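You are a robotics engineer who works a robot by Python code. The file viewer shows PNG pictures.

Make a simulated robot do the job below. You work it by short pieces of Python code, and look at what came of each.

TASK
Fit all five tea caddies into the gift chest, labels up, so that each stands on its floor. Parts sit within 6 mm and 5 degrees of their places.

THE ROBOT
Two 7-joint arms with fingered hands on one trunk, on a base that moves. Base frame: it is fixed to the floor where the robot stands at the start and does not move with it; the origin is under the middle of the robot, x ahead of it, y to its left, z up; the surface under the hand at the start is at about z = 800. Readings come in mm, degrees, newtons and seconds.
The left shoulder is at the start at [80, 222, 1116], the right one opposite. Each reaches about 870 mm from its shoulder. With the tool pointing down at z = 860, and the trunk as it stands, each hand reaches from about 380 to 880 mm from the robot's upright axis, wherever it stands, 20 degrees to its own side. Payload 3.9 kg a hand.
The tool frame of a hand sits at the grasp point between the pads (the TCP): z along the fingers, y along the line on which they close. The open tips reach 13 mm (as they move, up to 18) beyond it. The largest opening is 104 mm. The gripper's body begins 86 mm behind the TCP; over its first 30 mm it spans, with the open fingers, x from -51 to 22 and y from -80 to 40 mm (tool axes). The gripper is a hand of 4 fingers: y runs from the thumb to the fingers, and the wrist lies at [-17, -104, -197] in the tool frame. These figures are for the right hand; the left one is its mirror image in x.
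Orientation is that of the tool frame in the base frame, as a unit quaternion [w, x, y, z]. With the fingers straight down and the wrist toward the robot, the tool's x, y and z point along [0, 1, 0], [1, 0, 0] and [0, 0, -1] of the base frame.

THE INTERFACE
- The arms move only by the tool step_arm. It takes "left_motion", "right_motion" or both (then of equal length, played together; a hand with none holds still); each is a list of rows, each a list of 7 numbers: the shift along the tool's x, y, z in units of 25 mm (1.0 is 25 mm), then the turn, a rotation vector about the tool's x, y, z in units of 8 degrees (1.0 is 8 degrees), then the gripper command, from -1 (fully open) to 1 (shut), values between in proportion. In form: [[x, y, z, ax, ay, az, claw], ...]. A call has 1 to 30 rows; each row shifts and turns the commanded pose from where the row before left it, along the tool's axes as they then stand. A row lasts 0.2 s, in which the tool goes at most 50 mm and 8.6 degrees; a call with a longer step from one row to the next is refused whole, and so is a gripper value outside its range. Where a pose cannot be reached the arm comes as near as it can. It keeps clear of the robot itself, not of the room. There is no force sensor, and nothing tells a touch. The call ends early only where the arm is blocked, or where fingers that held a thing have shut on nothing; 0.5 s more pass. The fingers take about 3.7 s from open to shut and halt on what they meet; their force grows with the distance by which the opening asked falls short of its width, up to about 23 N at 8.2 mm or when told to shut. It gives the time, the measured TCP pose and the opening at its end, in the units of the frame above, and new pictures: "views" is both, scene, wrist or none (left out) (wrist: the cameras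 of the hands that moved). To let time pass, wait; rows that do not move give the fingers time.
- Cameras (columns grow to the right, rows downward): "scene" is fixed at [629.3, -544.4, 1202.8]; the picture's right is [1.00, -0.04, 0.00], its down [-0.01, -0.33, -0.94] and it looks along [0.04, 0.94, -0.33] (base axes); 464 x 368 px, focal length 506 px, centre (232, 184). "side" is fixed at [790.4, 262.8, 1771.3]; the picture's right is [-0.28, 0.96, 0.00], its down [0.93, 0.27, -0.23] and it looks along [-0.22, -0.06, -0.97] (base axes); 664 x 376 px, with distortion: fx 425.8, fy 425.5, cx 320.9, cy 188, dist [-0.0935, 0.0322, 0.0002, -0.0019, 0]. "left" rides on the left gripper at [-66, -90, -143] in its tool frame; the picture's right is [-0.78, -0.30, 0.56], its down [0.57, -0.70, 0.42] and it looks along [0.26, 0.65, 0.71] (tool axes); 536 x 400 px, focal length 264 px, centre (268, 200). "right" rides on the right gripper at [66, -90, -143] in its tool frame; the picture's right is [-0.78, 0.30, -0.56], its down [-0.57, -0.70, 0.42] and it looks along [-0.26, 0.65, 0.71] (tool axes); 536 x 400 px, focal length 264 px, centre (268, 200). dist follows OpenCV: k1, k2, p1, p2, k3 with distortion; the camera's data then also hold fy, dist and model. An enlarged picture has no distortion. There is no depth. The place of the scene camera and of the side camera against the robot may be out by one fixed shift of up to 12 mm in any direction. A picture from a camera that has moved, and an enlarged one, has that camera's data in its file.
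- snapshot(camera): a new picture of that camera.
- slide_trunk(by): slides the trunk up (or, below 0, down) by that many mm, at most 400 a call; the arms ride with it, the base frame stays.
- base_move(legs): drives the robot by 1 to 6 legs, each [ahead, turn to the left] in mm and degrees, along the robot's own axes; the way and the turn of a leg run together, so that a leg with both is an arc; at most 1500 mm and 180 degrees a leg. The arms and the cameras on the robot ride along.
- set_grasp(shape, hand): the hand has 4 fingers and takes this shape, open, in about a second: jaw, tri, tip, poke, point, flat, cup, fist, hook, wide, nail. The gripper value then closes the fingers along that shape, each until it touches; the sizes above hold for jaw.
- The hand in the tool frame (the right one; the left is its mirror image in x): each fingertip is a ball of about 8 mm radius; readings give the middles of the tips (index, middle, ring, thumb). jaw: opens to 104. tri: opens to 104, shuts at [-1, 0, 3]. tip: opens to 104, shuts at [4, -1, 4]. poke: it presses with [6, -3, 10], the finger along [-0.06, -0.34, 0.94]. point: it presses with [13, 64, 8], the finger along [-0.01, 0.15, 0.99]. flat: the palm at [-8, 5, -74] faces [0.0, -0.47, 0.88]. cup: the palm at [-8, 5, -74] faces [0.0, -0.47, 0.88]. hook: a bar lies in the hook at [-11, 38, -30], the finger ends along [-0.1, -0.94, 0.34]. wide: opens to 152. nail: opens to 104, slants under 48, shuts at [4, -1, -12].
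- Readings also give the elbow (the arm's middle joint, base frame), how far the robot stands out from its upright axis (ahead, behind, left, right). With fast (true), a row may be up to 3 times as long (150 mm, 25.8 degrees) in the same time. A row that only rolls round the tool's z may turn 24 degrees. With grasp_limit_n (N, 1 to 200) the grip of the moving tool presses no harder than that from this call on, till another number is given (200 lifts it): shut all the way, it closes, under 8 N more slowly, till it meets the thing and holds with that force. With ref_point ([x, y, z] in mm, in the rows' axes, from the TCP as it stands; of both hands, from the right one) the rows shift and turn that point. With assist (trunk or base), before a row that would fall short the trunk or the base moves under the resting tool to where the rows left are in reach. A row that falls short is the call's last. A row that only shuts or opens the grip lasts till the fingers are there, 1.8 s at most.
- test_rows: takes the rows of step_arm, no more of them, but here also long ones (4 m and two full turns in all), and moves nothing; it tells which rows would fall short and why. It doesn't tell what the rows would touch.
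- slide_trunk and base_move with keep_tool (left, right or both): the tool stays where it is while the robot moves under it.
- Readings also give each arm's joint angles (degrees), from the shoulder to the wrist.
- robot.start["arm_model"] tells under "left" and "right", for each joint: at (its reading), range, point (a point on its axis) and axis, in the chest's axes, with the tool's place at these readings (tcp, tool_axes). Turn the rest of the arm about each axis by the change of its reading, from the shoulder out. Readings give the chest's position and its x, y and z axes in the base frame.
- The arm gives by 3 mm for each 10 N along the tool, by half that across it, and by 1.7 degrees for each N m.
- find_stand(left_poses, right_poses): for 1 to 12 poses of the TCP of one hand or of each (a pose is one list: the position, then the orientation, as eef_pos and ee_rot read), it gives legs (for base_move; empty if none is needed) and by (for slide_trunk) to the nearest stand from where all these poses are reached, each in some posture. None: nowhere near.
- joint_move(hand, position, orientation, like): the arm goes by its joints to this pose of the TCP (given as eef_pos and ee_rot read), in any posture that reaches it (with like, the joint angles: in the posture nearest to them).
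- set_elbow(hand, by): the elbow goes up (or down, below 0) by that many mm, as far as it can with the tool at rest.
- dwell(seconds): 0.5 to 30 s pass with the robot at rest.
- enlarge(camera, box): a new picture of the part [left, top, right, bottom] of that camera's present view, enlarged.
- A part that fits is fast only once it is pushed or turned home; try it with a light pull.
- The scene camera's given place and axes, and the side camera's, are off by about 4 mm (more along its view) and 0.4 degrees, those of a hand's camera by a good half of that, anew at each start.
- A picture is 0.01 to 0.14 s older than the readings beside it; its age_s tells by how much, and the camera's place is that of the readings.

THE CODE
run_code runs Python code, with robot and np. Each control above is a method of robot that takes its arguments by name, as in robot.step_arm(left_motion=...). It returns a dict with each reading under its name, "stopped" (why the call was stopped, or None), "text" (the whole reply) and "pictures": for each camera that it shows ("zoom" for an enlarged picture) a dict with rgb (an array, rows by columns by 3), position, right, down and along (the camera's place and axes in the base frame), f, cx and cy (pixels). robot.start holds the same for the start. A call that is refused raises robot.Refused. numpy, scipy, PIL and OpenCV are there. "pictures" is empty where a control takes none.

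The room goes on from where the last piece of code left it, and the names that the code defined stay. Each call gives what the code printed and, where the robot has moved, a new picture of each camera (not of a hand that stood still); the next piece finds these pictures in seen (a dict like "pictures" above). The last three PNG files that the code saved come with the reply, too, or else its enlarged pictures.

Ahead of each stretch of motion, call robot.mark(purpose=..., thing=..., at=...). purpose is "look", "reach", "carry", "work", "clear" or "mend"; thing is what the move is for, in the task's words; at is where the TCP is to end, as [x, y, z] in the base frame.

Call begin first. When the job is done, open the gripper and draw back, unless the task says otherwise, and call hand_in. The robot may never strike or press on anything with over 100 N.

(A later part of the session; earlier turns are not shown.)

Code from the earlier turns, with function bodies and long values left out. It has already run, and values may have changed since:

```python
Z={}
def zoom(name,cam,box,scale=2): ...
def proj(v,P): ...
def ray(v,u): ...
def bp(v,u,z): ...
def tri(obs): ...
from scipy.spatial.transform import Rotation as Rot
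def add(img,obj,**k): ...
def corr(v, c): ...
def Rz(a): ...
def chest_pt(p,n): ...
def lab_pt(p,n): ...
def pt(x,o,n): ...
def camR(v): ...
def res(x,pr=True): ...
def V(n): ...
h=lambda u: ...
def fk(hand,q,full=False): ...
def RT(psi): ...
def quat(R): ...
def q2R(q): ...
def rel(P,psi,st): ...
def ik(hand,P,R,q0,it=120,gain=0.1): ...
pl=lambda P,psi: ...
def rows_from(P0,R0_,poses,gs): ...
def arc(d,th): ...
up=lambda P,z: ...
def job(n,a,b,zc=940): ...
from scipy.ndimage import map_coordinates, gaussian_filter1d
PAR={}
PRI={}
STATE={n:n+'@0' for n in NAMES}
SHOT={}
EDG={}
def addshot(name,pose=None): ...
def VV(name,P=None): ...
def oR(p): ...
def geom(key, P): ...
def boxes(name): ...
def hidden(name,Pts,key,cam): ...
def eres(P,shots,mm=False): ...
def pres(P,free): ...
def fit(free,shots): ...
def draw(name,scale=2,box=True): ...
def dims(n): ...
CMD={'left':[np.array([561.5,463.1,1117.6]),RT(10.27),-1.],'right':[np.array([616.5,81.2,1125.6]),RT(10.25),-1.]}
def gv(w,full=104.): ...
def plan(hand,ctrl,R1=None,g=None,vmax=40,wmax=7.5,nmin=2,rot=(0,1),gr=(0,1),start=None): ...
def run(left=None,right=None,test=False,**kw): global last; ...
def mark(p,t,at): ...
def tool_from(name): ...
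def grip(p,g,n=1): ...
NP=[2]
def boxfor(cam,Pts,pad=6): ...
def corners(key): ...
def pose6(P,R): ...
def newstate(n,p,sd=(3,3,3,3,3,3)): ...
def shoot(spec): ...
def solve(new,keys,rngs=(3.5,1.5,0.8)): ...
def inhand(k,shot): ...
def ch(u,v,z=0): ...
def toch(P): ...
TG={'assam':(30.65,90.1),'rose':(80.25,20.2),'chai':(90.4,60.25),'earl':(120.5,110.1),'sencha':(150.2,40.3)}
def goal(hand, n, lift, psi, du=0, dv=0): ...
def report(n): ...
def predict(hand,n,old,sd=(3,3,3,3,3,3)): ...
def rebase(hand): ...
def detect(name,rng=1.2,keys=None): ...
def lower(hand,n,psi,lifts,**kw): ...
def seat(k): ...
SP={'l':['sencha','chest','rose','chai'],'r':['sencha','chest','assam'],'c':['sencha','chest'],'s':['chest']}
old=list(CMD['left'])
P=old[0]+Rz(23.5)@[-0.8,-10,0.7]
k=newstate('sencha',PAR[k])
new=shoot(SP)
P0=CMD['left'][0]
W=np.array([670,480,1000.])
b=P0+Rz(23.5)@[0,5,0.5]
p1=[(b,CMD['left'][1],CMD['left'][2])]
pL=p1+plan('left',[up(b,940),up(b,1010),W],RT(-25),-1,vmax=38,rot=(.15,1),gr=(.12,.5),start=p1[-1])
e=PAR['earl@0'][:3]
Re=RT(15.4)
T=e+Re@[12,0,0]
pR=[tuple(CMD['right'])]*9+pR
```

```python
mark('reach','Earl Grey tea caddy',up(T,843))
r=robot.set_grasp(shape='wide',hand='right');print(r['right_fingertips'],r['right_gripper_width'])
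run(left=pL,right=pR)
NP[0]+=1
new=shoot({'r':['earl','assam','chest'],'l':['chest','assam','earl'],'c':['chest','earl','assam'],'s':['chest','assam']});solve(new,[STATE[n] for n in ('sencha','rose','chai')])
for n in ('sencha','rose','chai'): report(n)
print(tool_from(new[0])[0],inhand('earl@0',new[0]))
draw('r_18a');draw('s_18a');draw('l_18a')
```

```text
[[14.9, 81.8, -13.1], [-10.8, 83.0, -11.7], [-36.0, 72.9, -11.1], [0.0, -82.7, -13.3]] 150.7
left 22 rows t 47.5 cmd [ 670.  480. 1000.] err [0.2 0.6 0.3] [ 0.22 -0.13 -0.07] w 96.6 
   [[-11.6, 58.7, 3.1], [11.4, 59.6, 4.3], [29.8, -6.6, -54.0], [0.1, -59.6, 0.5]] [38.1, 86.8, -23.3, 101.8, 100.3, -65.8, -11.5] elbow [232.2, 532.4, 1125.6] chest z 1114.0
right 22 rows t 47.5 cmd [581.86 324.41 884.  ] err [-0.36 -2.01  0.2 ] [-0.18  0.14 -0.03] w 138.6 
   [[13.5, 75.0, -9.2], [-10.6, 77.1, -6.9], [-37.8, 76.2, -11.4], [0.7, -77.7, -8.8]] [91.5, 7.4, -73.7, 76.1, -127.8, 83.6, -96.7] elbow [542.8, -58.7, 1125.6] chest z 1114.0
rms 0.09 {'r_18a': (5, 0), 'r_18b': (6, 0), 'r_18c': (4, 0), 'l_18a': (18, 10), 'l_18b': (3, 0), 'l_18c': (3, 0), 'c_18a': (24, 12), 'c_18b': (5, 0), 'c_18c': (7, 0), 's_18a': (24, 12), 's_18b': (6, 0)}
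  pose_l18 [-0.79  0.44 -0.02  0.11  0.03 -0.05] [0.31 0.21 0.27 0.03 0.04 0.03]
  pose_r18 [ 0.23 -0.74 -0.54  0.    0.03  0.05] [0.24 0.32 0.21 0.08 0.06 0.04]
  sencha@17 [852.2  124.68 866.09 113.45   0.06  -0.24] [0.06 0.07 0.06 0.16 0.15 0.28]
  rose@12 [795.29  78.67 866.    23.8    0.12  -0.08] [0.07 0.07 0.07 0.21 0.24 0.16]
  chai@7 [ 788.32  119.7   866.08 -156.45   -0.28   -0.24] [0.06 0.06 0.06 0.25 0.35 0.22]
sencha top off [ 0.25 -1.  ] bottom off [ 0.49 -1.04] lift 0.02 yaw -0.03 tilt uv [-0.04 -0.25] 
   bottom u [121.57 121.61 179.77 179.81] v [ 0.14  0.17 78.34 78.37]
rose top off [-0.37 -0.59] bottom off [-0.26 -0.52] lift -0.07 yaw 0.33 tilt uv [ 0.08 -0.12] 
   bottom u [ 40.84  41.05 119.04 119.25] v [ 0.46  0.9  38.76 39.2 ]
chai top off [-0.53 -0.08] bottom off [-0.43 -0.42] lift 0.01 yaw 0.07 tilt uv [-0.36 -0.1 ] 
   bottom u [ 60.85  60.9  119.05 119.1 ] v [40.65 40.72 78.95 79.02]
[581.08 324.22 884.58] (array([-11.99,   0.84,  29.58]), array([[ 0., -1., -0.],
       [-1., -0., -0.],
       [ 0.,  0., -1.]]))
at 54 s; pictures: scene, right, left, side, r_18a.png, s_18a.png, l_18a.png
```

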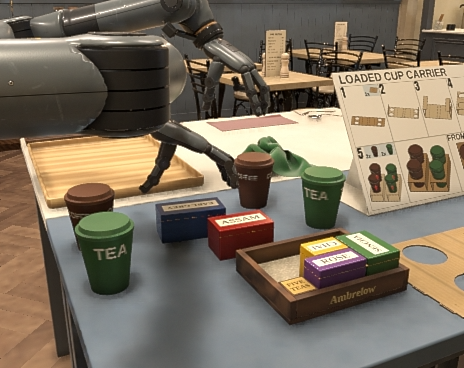

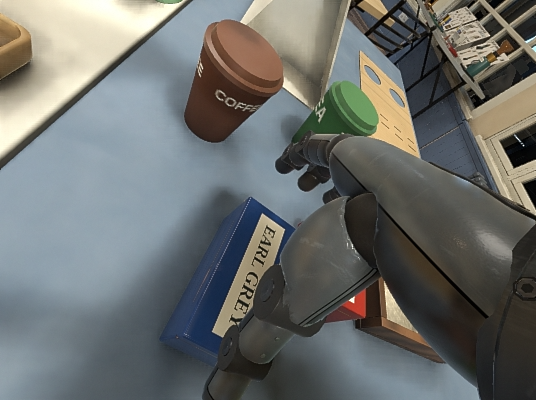

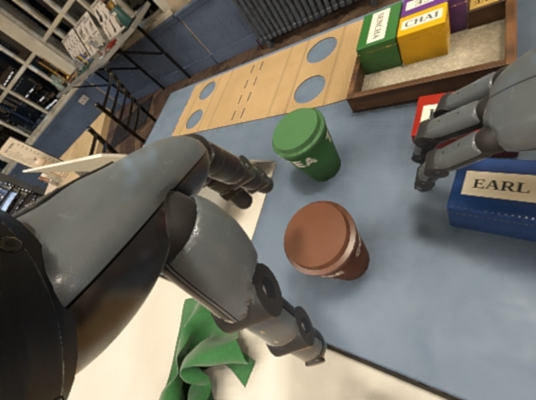

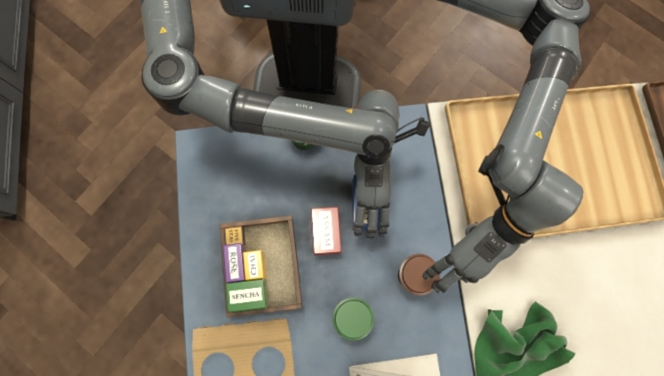

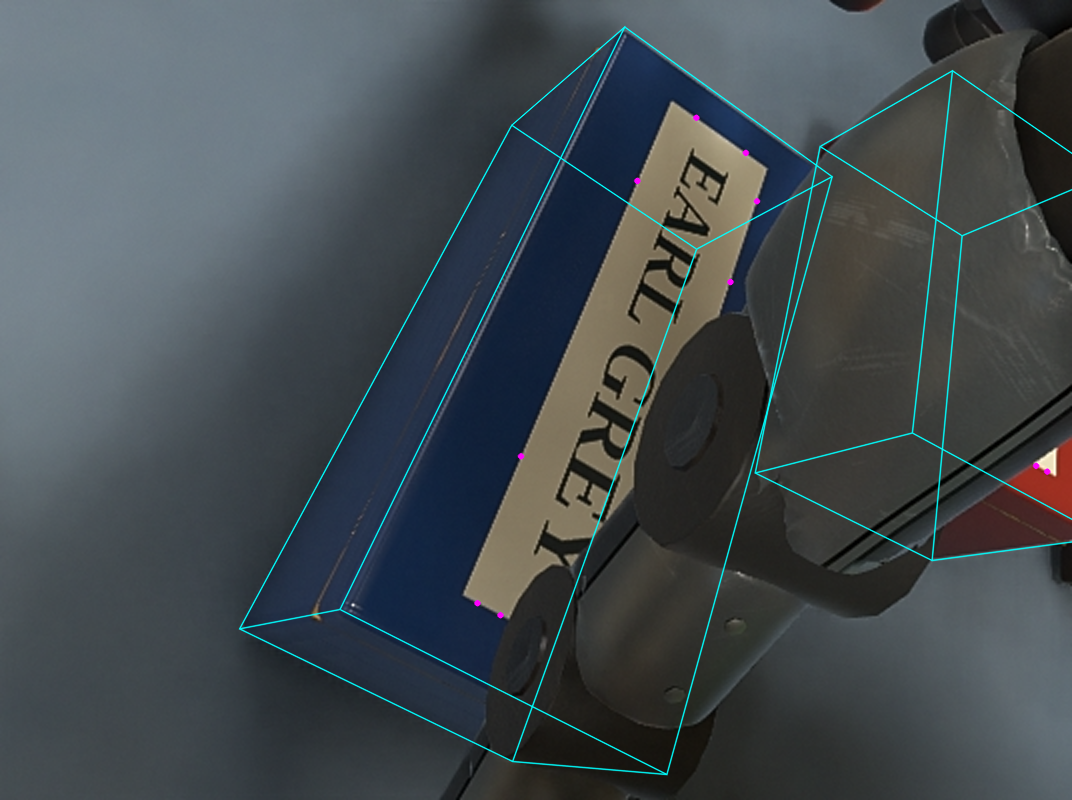

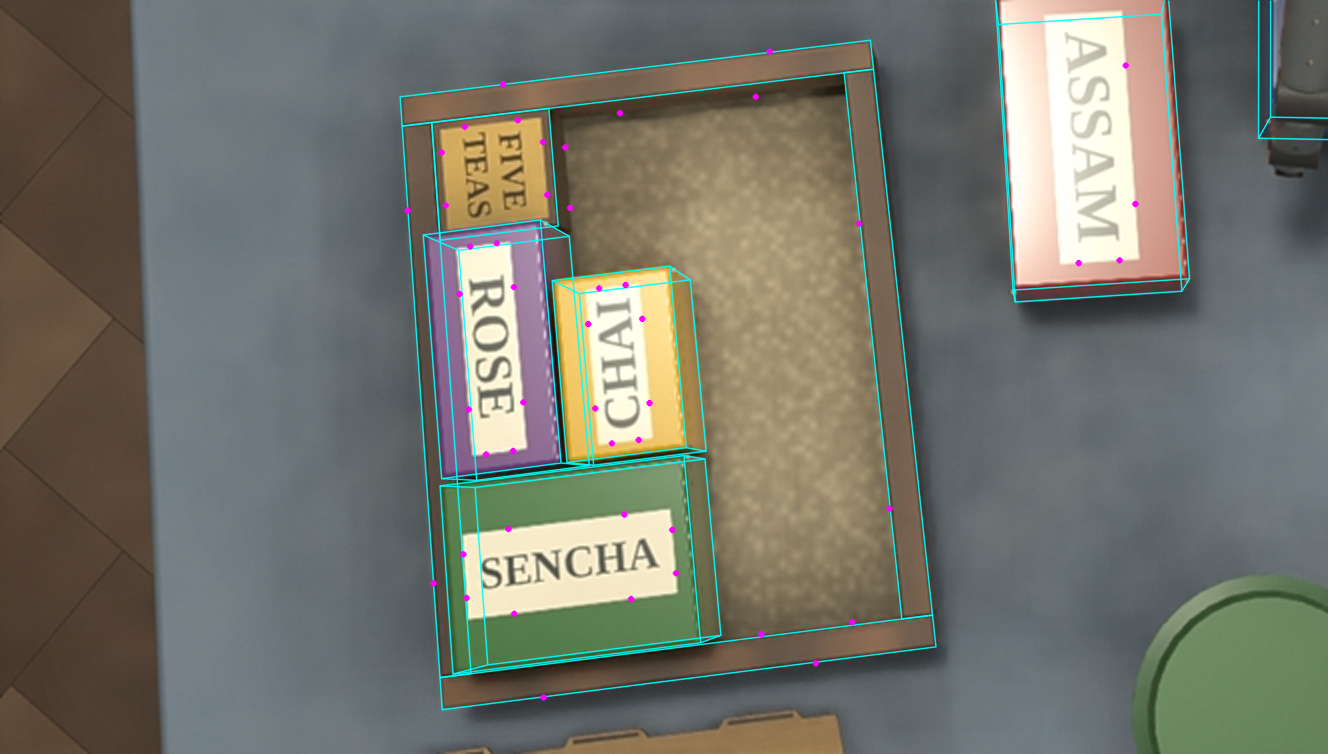

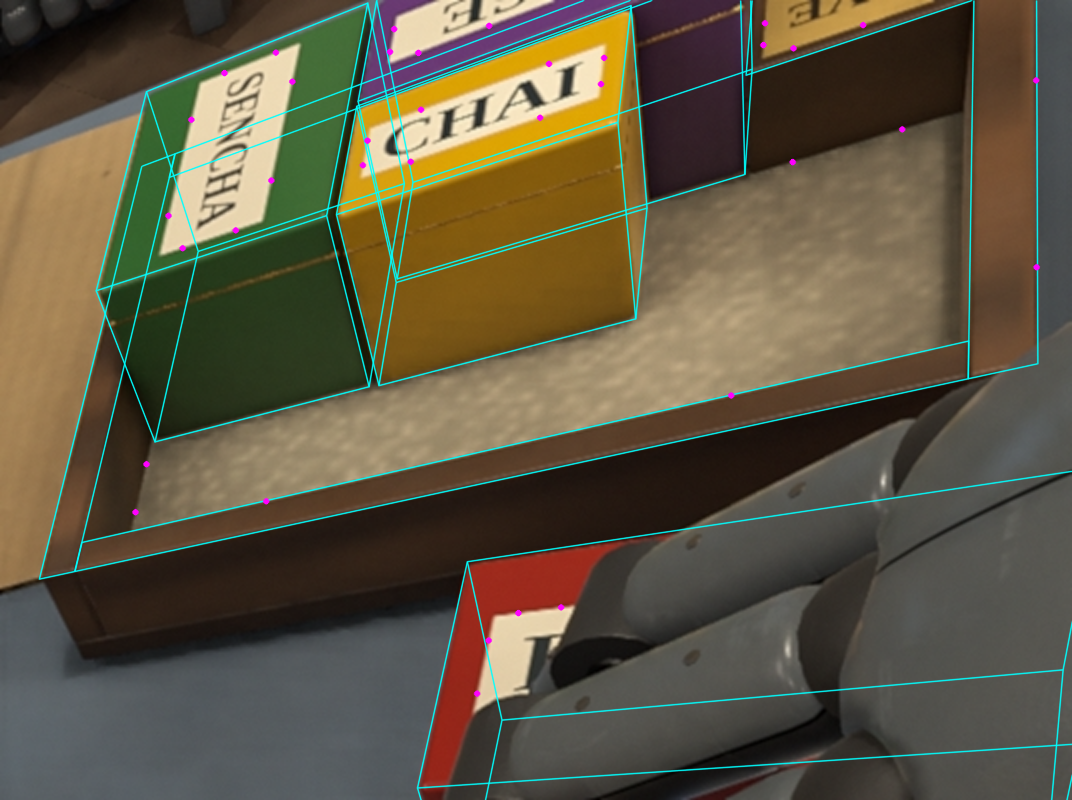

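```python
tgt=up(CMD['right'][0],842.3)+CMD['right'][1]@[0,0.8,0]
run(right=grip(plan('right',[tgt],vmax=16),1.0),grasp_limit_n=15)
NP[0]+=1;k=newstate('earl',PAR['earl@0'])
new=shoot({'r':['earl'],'l':['earl','chest'],'c':['earl'],'s':['earl']});solve(new,[k],(5,2,0.8))
print(inhand(k,new[0]))
draw('r_19a');draw('l_19a');zoom('c_19x','scene',[135,160,255,255])
```

```text
right 5 rows t 58.9 cmd [582.63 324.62 842.3 ] err [0.77 0.68 0.1 ] [-0.2   0.3   0.13] w 126.1 
   [[12.6, 64.4, -1.9], [-10.6, 63.2, 2.6], [-35.1, 63.6, -0.7], [-0.3, -72.9, -4.3]] [88.8, 5.5, -77.2, 74.0, -130.1, 79.9, -95.2] elbow [540.6, -53.1, 1109.2] chest z 1114.0
rms 0.07 {'r_19a': (3, 2), 'l_19a': (1, 1), 'l_19b': (19, 0), 'c_19a': (5, 2), 's_19a': (2, 0)}
  pose_l19 [-0.72  0.24 -0.35  0.08  0.   -0.03] [0.34 0.22 0.34 0.04 0.04 0.03]
  pose_r19 [ 1.21 -0.31  0.25  0.04  0.09 -0.11] [0.37 0.41 0.78 0.11 0.11 0.11]
  earl@19 [ 583.8   310.92  851.77 -163.1     2.48   -2.91] [0.7  0.18 0.35 0.35 1.08 0.63]
(array([-13.68,  -3.27,  -9.04]), array([[-0.02, -1.  , -0.03],
       [-1.  ,  0.03, -0.06],
       [ 0.06,  0.03, -1.  ]]))
at 65 s; pictures: scene, right, side, r_19a.png, l_19a.png, c_19x.png
```

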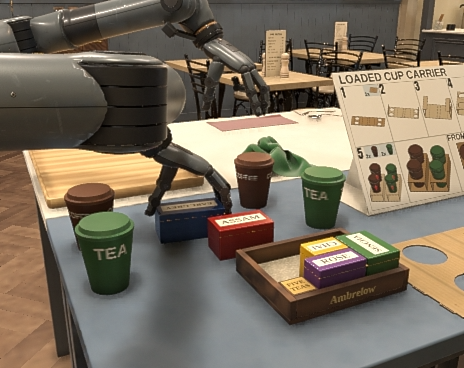

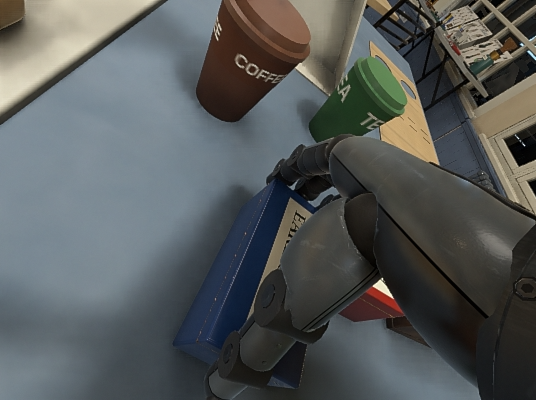

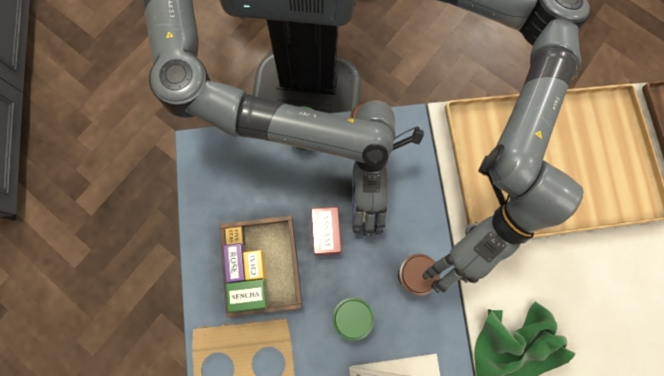

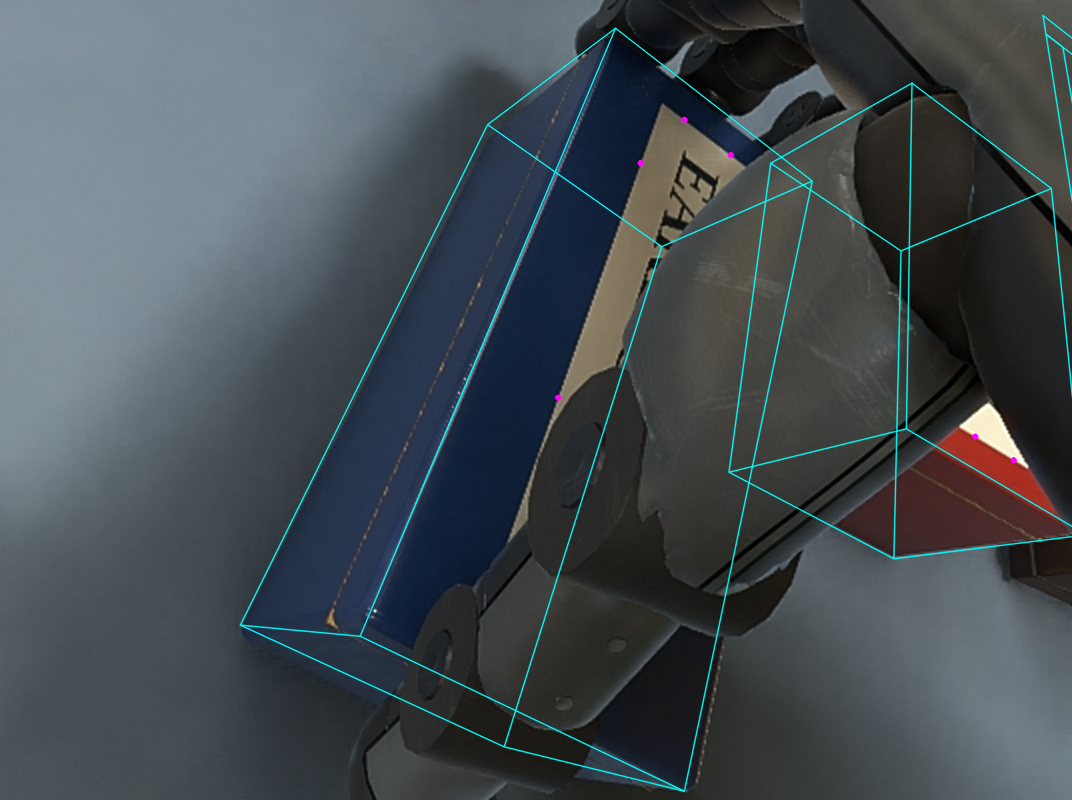

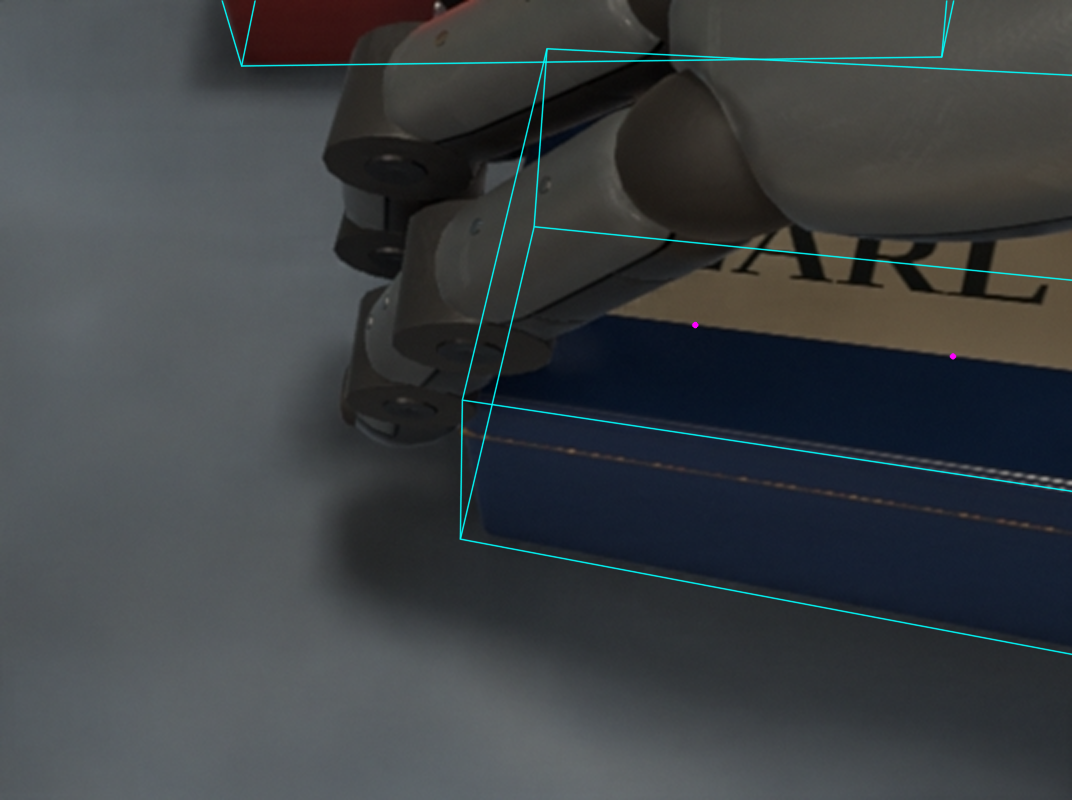

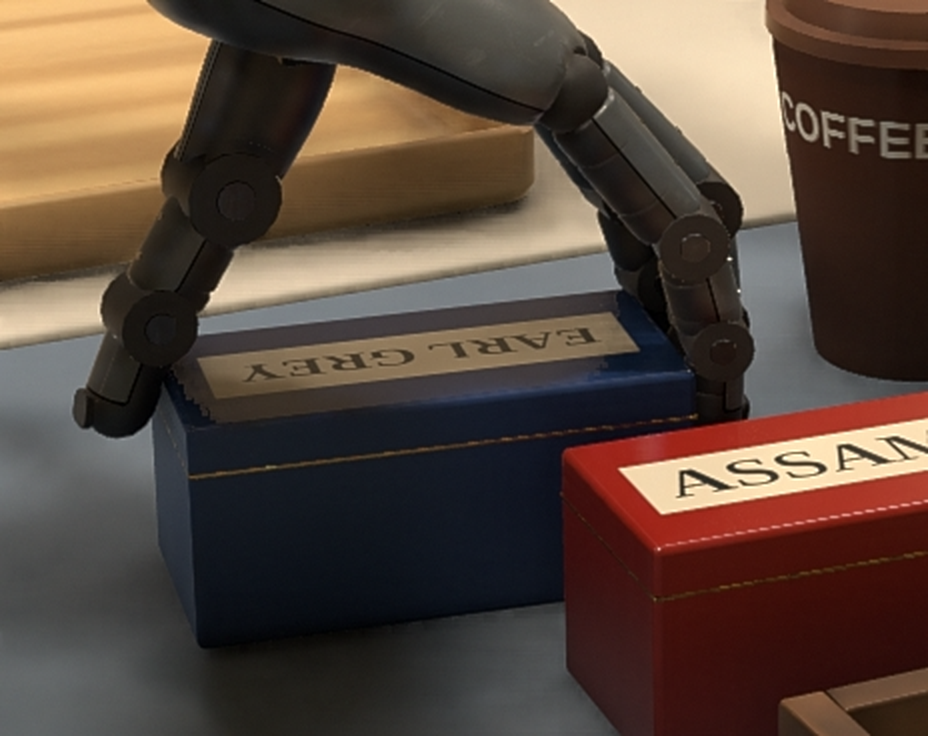

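```python
geom0=geom;RB=1.5
PAR['band']=np.array([11.0,0.2]);PAR['body']=np.array([0.,0.3,54.65])  # size offset, top under label, bottom
def geom(key,P):
    if key=='chest': return geom0(key,P)
    n=key.split('@')[0];p=P[key];d=dims(n)/2;b=P['band'];o=P['body']
    S=np.array([[-1,-1],[1,-1],[1,1],[-1,1.]]);rc=lambda h,z:np.c_[S*h,[z]*4]
    return np.r_[rc(P['lab_'+n]/2,0),rc(d+b[1],-b[0]),rc(d+o[0]-RB,-o[1]-RB),rc(d+o[0]-RB,-o[2]+RB)]@oR(p).T+p[:3]
def hue(key,c,m=1.0):
    r_,g_,b_=(c+1).T
    return {'a':r_>1.5**m*g_,'e':b_>1.3**m*r_,'s':g_>1.15**m*np.maximum(r_,b_),'c':g_>1.8**m*b_,'r':np.minimum(b_,r_)>1.2**m*g_}[key[0]]
def detect(name,rng=1.2,keys=None):
    v=VV(name);im=Z[name]['rgb'].astype(float);Hh,Ww=im.shape[:2];out=[];cam=v['position']
    for key in keys or (list(SHOT[name]['state'].values())+['chest']):
        G=geom(key,PAR);EL=[]
        for e in range(len(G)):
            g=e//4;e2=g*4+(e+1)%4;A,B=G[e],G[e2];zz=np.array([0,0,1.]) if key=='chest' else oR(PAR[key])[:,2]
            inn=np.cross(zz,(B-A)/np.linalg.norm(B-A));camin=(cam-A)@inn>0
            if key=='chest':
                if g==0 and camin: EL.append((e,e2,'out',inn))
                if (g==1 and not camin) or (g==2 and camin): EL.append((e,e2,'floor',inn))
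                if g==3: EL.append((e,e2,'gold',inn))
                if g>=4 and e%4 in (1,2) and camin==(g==4): EL.append((e,e2,'floor',-inn))
            else:
                if g==0: EL.append((e,e2,'lab',inn))
                if g==1 and (cam-A)@inn<-0.15*np.linalg.norm(cam-A): EL.append((e,e2,'band',zz))
                if (g==2 and camin) or (g==3 and not camin): EL.append((e,e2,'sil',None))
                if g==2:
                    Ap=G[8+(e-1)%4];ip=np.cross(zz,A-Ap)
                    if ((cam-A)@ip>0)!=camin: EL.append((e,e+4,'sil',None))
        for e,e2,kind,inn in EL:
            A,B=G[e],G[e2];ln=np.linalg.norm(B-A);s=np.arange(1.5,ln-1.5,0.6)/ln;Pi=A+np.outer(s,B-A);Pts=Pi;Ph=Pi
            if kind=='sil':
                inn=np.cross(B-A,A-cam);inn/=np.linalg.norm(inn)
                if inn@(G[8:].mean(0)-A)<0: inn=-inn
                Pts=Pi-RB*inn;Ph=Pi-2.8*inn
            if ((Pts-cam)@v['along']).min()<30: continue
            U=proj(v,Pts);Ui=proj(v,Pi);tt=U[-1]-U[0];tt/=np.linalg.norm(tt);nn=np.array([-tt[1],tt[0]])
            if (proj(v,Pts[0]+inn)[0]-U[0])@nn<0: nn=-nn
            sc=v['f']/((Pts.mean(0)-cam)@v['along']);K=max(rng*sc,2.0)
            ok=(U>K+7).all(1)&(U[:,0]<Ww-K-7)&(U[:,1]<Hh-K-7)
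            if ok.sum()<10: continue
            ok&=~hidden(name,Ph,key,cam)
            if ok.sum()<10: continue
            U=U[ok];Ui=Ui[ok];o=np.arange(-K-5,K+5.01,0.25);Q=U[:,None,:]+o[None,:,None]*nn
            pr=np.stack([map_coordinates(im[...,c],[Q[...,1]-.5,Q[...,0]-.5],order=1) for c in range(3)],-1)
            thr=2.
            if kind=='sil':
                d=np.linalg.norm(gaussian_filter1d(gaussian_filter1d(pr,1.5,axis=0),3.5,axis=1,order=1)*4,axis=-1);thr=3.5
            elif kind=='band':
                f=gaussian_filter1d(pr[...,:2].mean(-1),3,axis=0);d=-gaussian_filter1d(f-f.mean(1,keepdims=True),5,axis=1,order=2)*16;thr=1.
            else:
                f={'lab':pr.min(-1)*.5+pr.mean(-1)*.5,'out':pr[...,0]*.6-pr[...,2]}.get(kind,pr[...,:2].mean(-1))
                d=gaussian_filter1d(f,3.5,axis=1,order=1)*4;thr=2.5 if kind=='lab' else 4
            j=np.where(np.abs(o)<=K,d,-9).argmax(1);ii=np.arange(len(U));den=d[ii,j-1]-2*d[ii,j]+d[ii,j+1]
            off=o[j]+0.25*np.clip(0.5*(d[ii,j-1]-d[ii,j+1])/np.minimum(den,-1e-9),-1,1)
            cin=pr[ii,np.minimum(j+11,len(o)-1)];cout=pr[ii,np.maximum(j-11,0)]
            ok=(d[ii,j]>thr)&(np.abs(off)<K-.3)
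            wood=lambda c:(c[:,0]>1.15*c[:,1])&(c[:,0]>1.3*c[:,2])
            if kind=='lab': ok&=(cin.min(1)>30)&(cin[:,0]>=.97*cin[:,1])&(cin[:,1]>=.97*cin[:,2])&hue(key,cout,-.5 if key[0]=='e' else .4)&(cout.max(1)>20)
            if kind=='sil': ok&=hue(key,cin,.8)&~hue(key,cout,1.2)
            if kind=='band': ok&=hue(key,cin,.6)&hue(key,cout,.6)
            if kind=='floor': ok&=wood(cout)&(cin[:,1]>65)&(cin[:,0]<1.3*cin[:,1])&(cin[:,0]>1.1*cin[:,2])
            if kind=='gold': ok&=wood(cout)&(cin[:,0]>80)&(cin[:,0]>1.5*cin[:,2])
            if kind=='out': ok&=wood(cin)&(cout[:,2]>0.93*cout[:,0])&(cout[:,2]>55)
            mn=20 if kind in('sil','band') else 10
            if ok.sum()<mn: continue
            x=(U@tt)[ok];y=off[ok];Uo=Ui[ok];best=None
            for _ in range(40):
                a,b=np.random.choice(len(x),2,replace=False)
                if abs(x[a]-x[b])<3: continue
                m=(y[a]-y[b])/(x[a]-x[b])
                if abs(m)>0.15: continue
                inl=np.abs(y-y[a]-m*(x-x[a]))<0.6
                if best is None or inl.sum()>best.sum(): best=inl
            if best is None or best.sum()<mn: continue
            c=np.polyfit(x[best],y[best],1);xm=x[best].mean();xs=x[best].std()
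            pts=np.array([np.array([np.interp(xx,x,Uo[:,0]),np.interp(xx,x,Uo[:,1])])+nn*np.polyval(c,xx) for xx in (xm-xs,xm+xs)])
            sig=np.hypot(0.25*np.sqrt(max(1,30/best.sum())),{'lab':.07,'gold':.07,'band':.1,'sil':.14}.get(kind,.18)*sc)
            out.append((key,e,e2,pts,sig,sc))
    EDG[name]=out;return len(out)
early=[n for n in SHOT if all(s.endswith('@0') for s in SHOT[n]['state'].values())]
print([detect(n,0.8) for n in early]);print(fit(['band','body'],early),PAR['band'],PAR['body'])
PAR[k]=PAR['earl@0']+[-2,-1,0,1,0,0];PRI[k]=(PAR[k].copy(),np.array([3,3,1,2,1,1]))
solve(new,[k]);print(inhand(k,new[0]))
draw('r_19a');draw('c_19a');draw('l_19a')
```

```text
[22, 22, 16, 17, 42, 36, 39, 9, 30, 11, 9, 12, 17, 31, 9, 25, 17, 7, 19, 9, 12, 11, 6, 21]
0.18679780318229036 [11.31  0.33] [ 0.08  0.13 54.89]
rms 0.15 {'r_19a': (12, 8), 'l_19a': (6, 4), 'l_19b': (30, 0), 'c_19a': (16, 8), 's_19a': (7, 4)}
  pose_l19 [-0.4   0.21 -0.64  0.07 -0.06 -0.04] [0.26 0.2  0.26 0.03 0.04 0.02]
  pose_r19 [ 1.33 -0.36 -0.2   0.04  0.03 -0.14] [0.28 0.27 0.17 0.07 0.08 0.05]
  earl@19 [ 583.21  312.21  855.04 -164.87    0.13    0.1 ] [0.06 0.07 0.05 0.07 0.09 0.08]
(array([-12.45,  -3.24, -11.98]), array([[ 0.01, -1.  , -0.  ],
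       [-1.  , -0.01, -0.  ],
       [ 0.  ,  0.  , -1.  ]]))
at 65 s; pictures: r_19a.png, c_19a.png, l_19a.png
```

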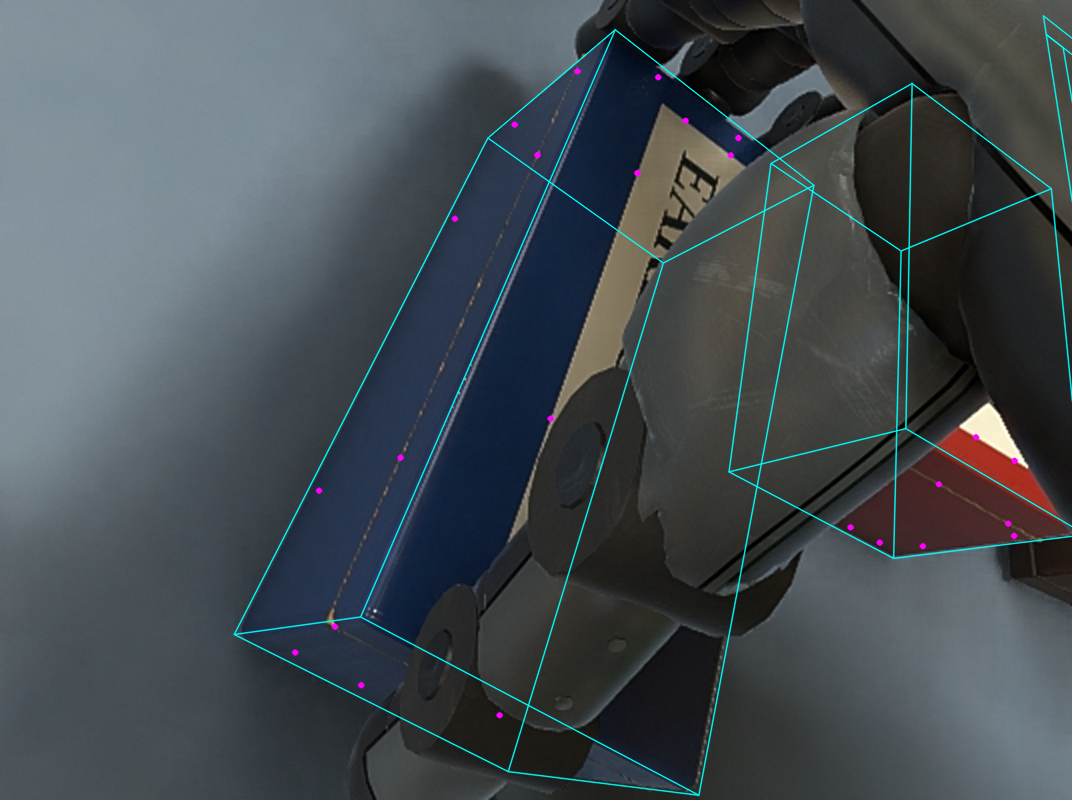

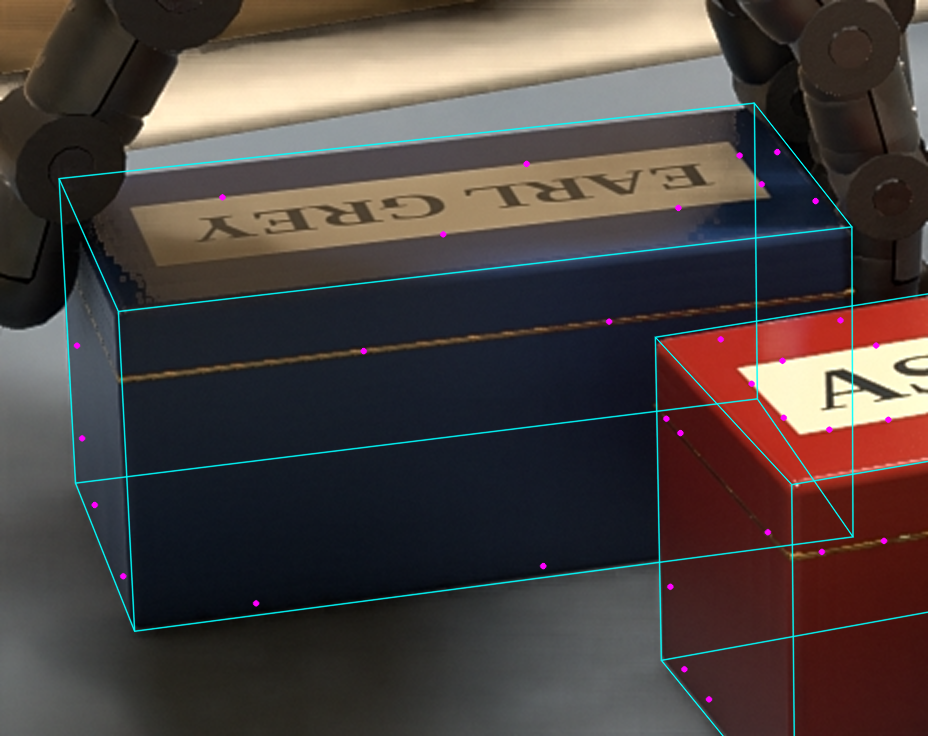

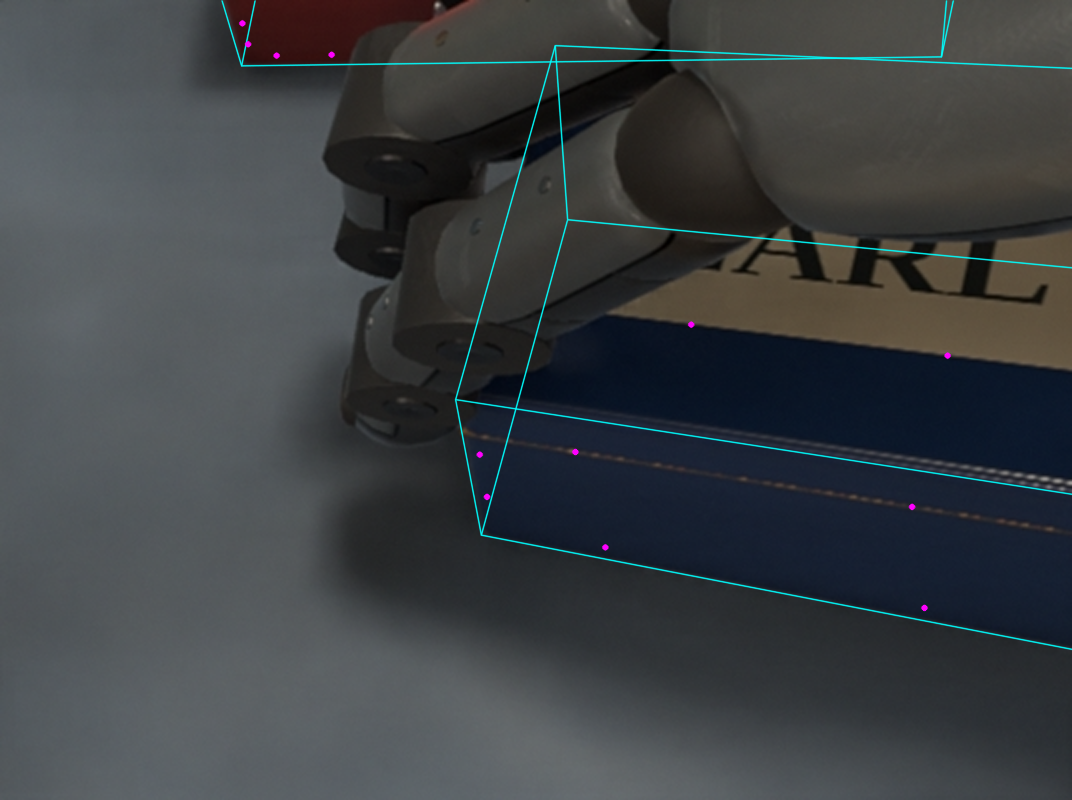

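```python
TG['earl']=(121.2,110.0)
old=list(CMD['right']);mark('carry','Earl Grey tea caddy',goal('right','earl',0,23.5)[0])
run(right=[(old[0]+[0,0,d],old[1],1.0) for d in (3,8,12)])
k=predict('right','earl',old)
new=shoot({'r':['earl'],'c':['earl']});solve(new,[k]);print(inhand(k,new[0]))
draw('c_20a')
```

```text
right 3 rows t 66.8 cmd [582.63 324.62 854.3 ] err [ 1.17 -1.12  1.6 ] [-0.07  0.48  0.13] w 120.0 
   [[12.3, 61.2, 0.6], [-10.9, 59.1, 4.2], [-34.4, 59.4, 1.5], [-0.9, -69.4, -2.8]] [89.8, 6.1, -76.3, 74.5, -128.9, 80.8, -95.8] elbow [538.9, -56.0, 1113.4] chest z 1114.0
rms 0.11 {'r_20a': (14, 9), 'c_20a': (12, 5)}
  pose_r20 [ 0.07 -1.04  0.71  0.04  0.04  0.14] [0.44 0.33 0.19 0.08 0.09 0.07]
  earl@20 [ 577.47  311.38  861.04 -166.09    1.7    -6.06] [0.12 0.19 0.09 0.1  0.13 0.09]
(array([-11.83, -11.28,   1.45]), array([[ 0.02, -1.  ,  0.01],
       [-0.99, -0.02, -0.12],
       [ 0.12, -0.  , -0.99]]))
at 69 s; pictures: scene, right, side, c_20a.png
```

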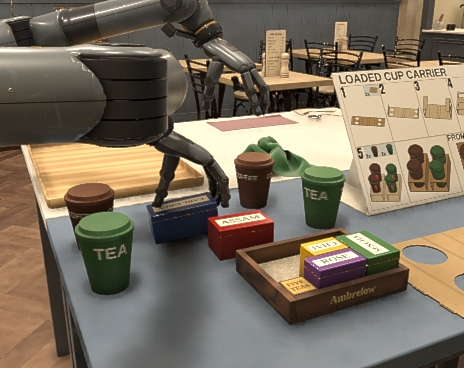

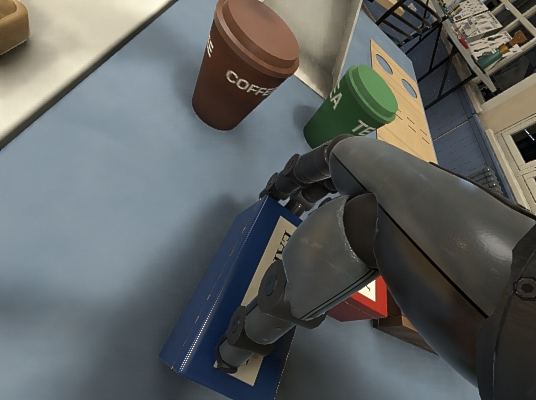

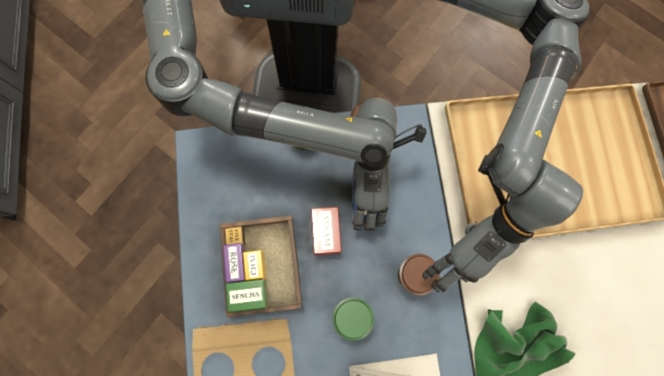

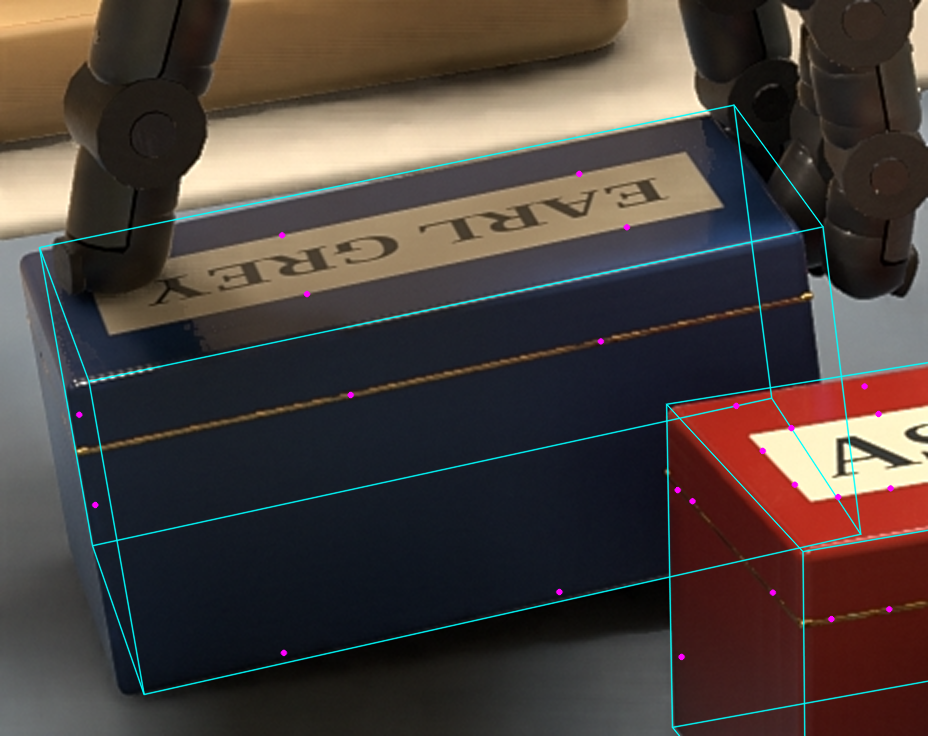

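```python
HC=54.8
PAR[k][:3]+=oR(PAR[k])@[2.5,0,0];NP[0]+=1;k=newstate('earl',PAR[k])
new=shoot({'r':['earl'],'c':['earl'],'l':['earl','chest']});solve(new,[k],(2,1,0.8));print(inhand(k,new[0]));print(corners(k))
draw('c_21a');draw('r_21a')
```

```text
rms 0.17 {'r_21a': (8, 3), 'c_21a': (11, 4), 'l_21a': (3, 1), 'l_21b': (31, 0)}
  pose_l21 [-1.02  0.31  0.54 -0.02 -0.17  0.15] [0.28 0.21 0.29 0.03 0.04 0.03]
  pose_r21 [-2.81 -1.86 -2.92  0.04  0.15 -0.1 ] [0.37 0.39 0.4  0.09 0.09 0.11]
  earl@21 [ 574.81  311.48  861.27 -164.98    2.     -6.41] [2.88 0.79 0.36 0.23 0.14 0.14]
(array([-13.9 , -10.42,   3.78]), array([[ 0.01, -1.  , -0.  ],
       [-0.99, -0.01, -0.14],
       [ 0.14,  0.01, -0.99]]))
[[623.91 354.77 868.3 ]
 [510.61 324.41 854.51]
 [525.71 268.2  854.24]
 [639.   298.56 868.03]
 [630.02 356.67 813.88]
 [516.73 326.31 800.09]
 [531.83 270.1  799.81]
 [645.12 300.47 813.61]]
at 73 s; pictures: c_21a.png, r_21a.png
```

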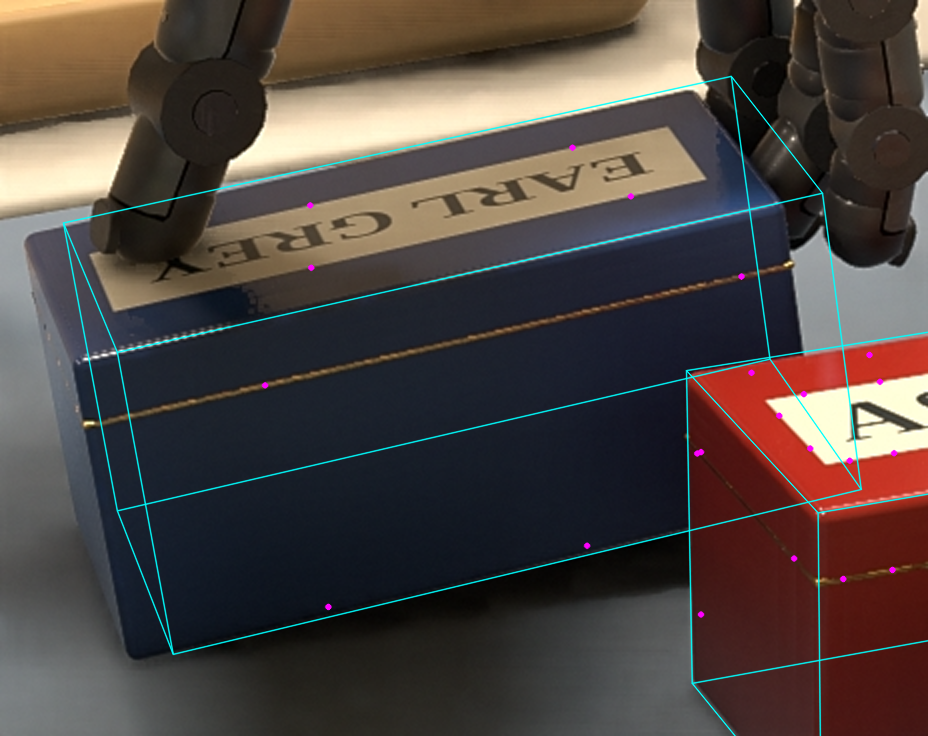

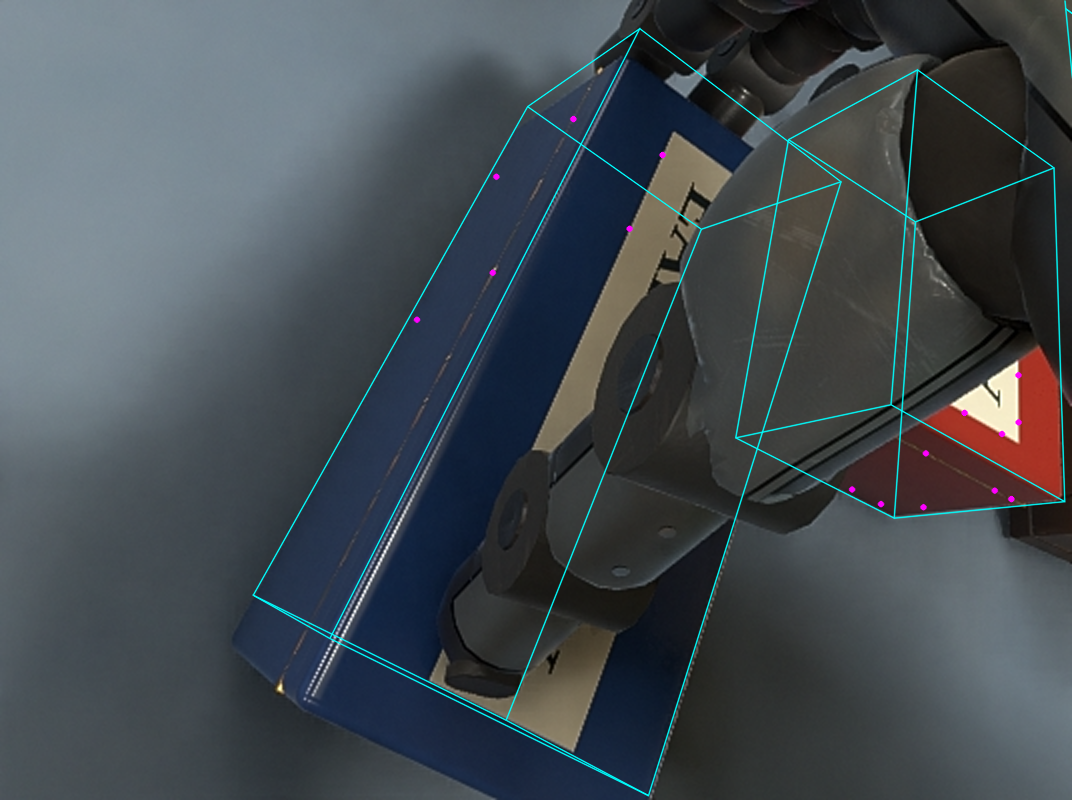

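```python
old=list(CMD['right']);piv=np.array([517.5,296.4,800]);axs=Rz(15)@[0,1,0];pth=[]
for a,dz in ((1.5,0),(4,0),(6,0.5),(7,1)):
    D=Rot.from_rotvec(axs*np.radians(a)).as_matrix();pth.append((piv+D@(old[0]-piv)+[0,0,dz],D@old[1],1.0))
mark('mend','Earl Grey tea caddy',pth[-1][0])
pth.append((pth[-1][0]+[0,0,3],pth[-1][1],gv(108,152)))
try: run(right=grip(pth,gv(112,152)))
except RuntimeError as ex: print(ex)
NP[0]+=1;k=newstate('earl',[574,311.3,855,-165,0,0],(8,8,1,4,1,1))
new=shoot({'r':['earl'],'c':['earl'],'l':['earl','chest']});solve(new,[k],(7,3,1.5,0.8));print(inhand(k,new[0]))
draw('c_22a');draw('r_22a')
```

```text
right 6 rows t 75.8 cmd [588.52 326.2  849.34] err [ 0.48 -0.6   1.36] [-0.02  0.11 -0.01] w 115.9 
   [[12.8, 61.9, 1.2], [-10.8, 63.6, 2.1], [-34.6, 63.8, -2.1], [0.6, -67.9, -2.9]] [88.3, 5.0, -74.1, 67.9, -123.6, 79.9, -102.7] elbow [540.1, -51.9, 1104.6] chest z 1114.0
rms 0.16 {'r_22a': (14, 10), 'c_22a': (14, 8), 'l_22a': (7, 7), 'l_22b': (31, 0)}
  pose_l22 [-0.05 -0.04  0.5   0.03  0.01 -0.05] [0.27 0.2  0.24 0.03 0.04 0.03]
  pose_r22 [ 0.28 -0.26 -0.49  0.01  0.01  0.01] [0.3  0.27 0.15 0.07 0.09 0.06]
  earl@22 [ 573.    309.32  854.94 -164.53    0.11   -0.02] [0.05 0.1  0.06 0.08 0.1  0.07]
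(array([-12.78, -18.88,  -0.48]), array([[-0.  , -1.  , -0.  ],
       [-0.99,  0.  , -0.13],
       [ 0.13,  0.  , -0.99]]))
at 79 s; pictures: scene, right, side, c_22a.png, r_22a.png
```

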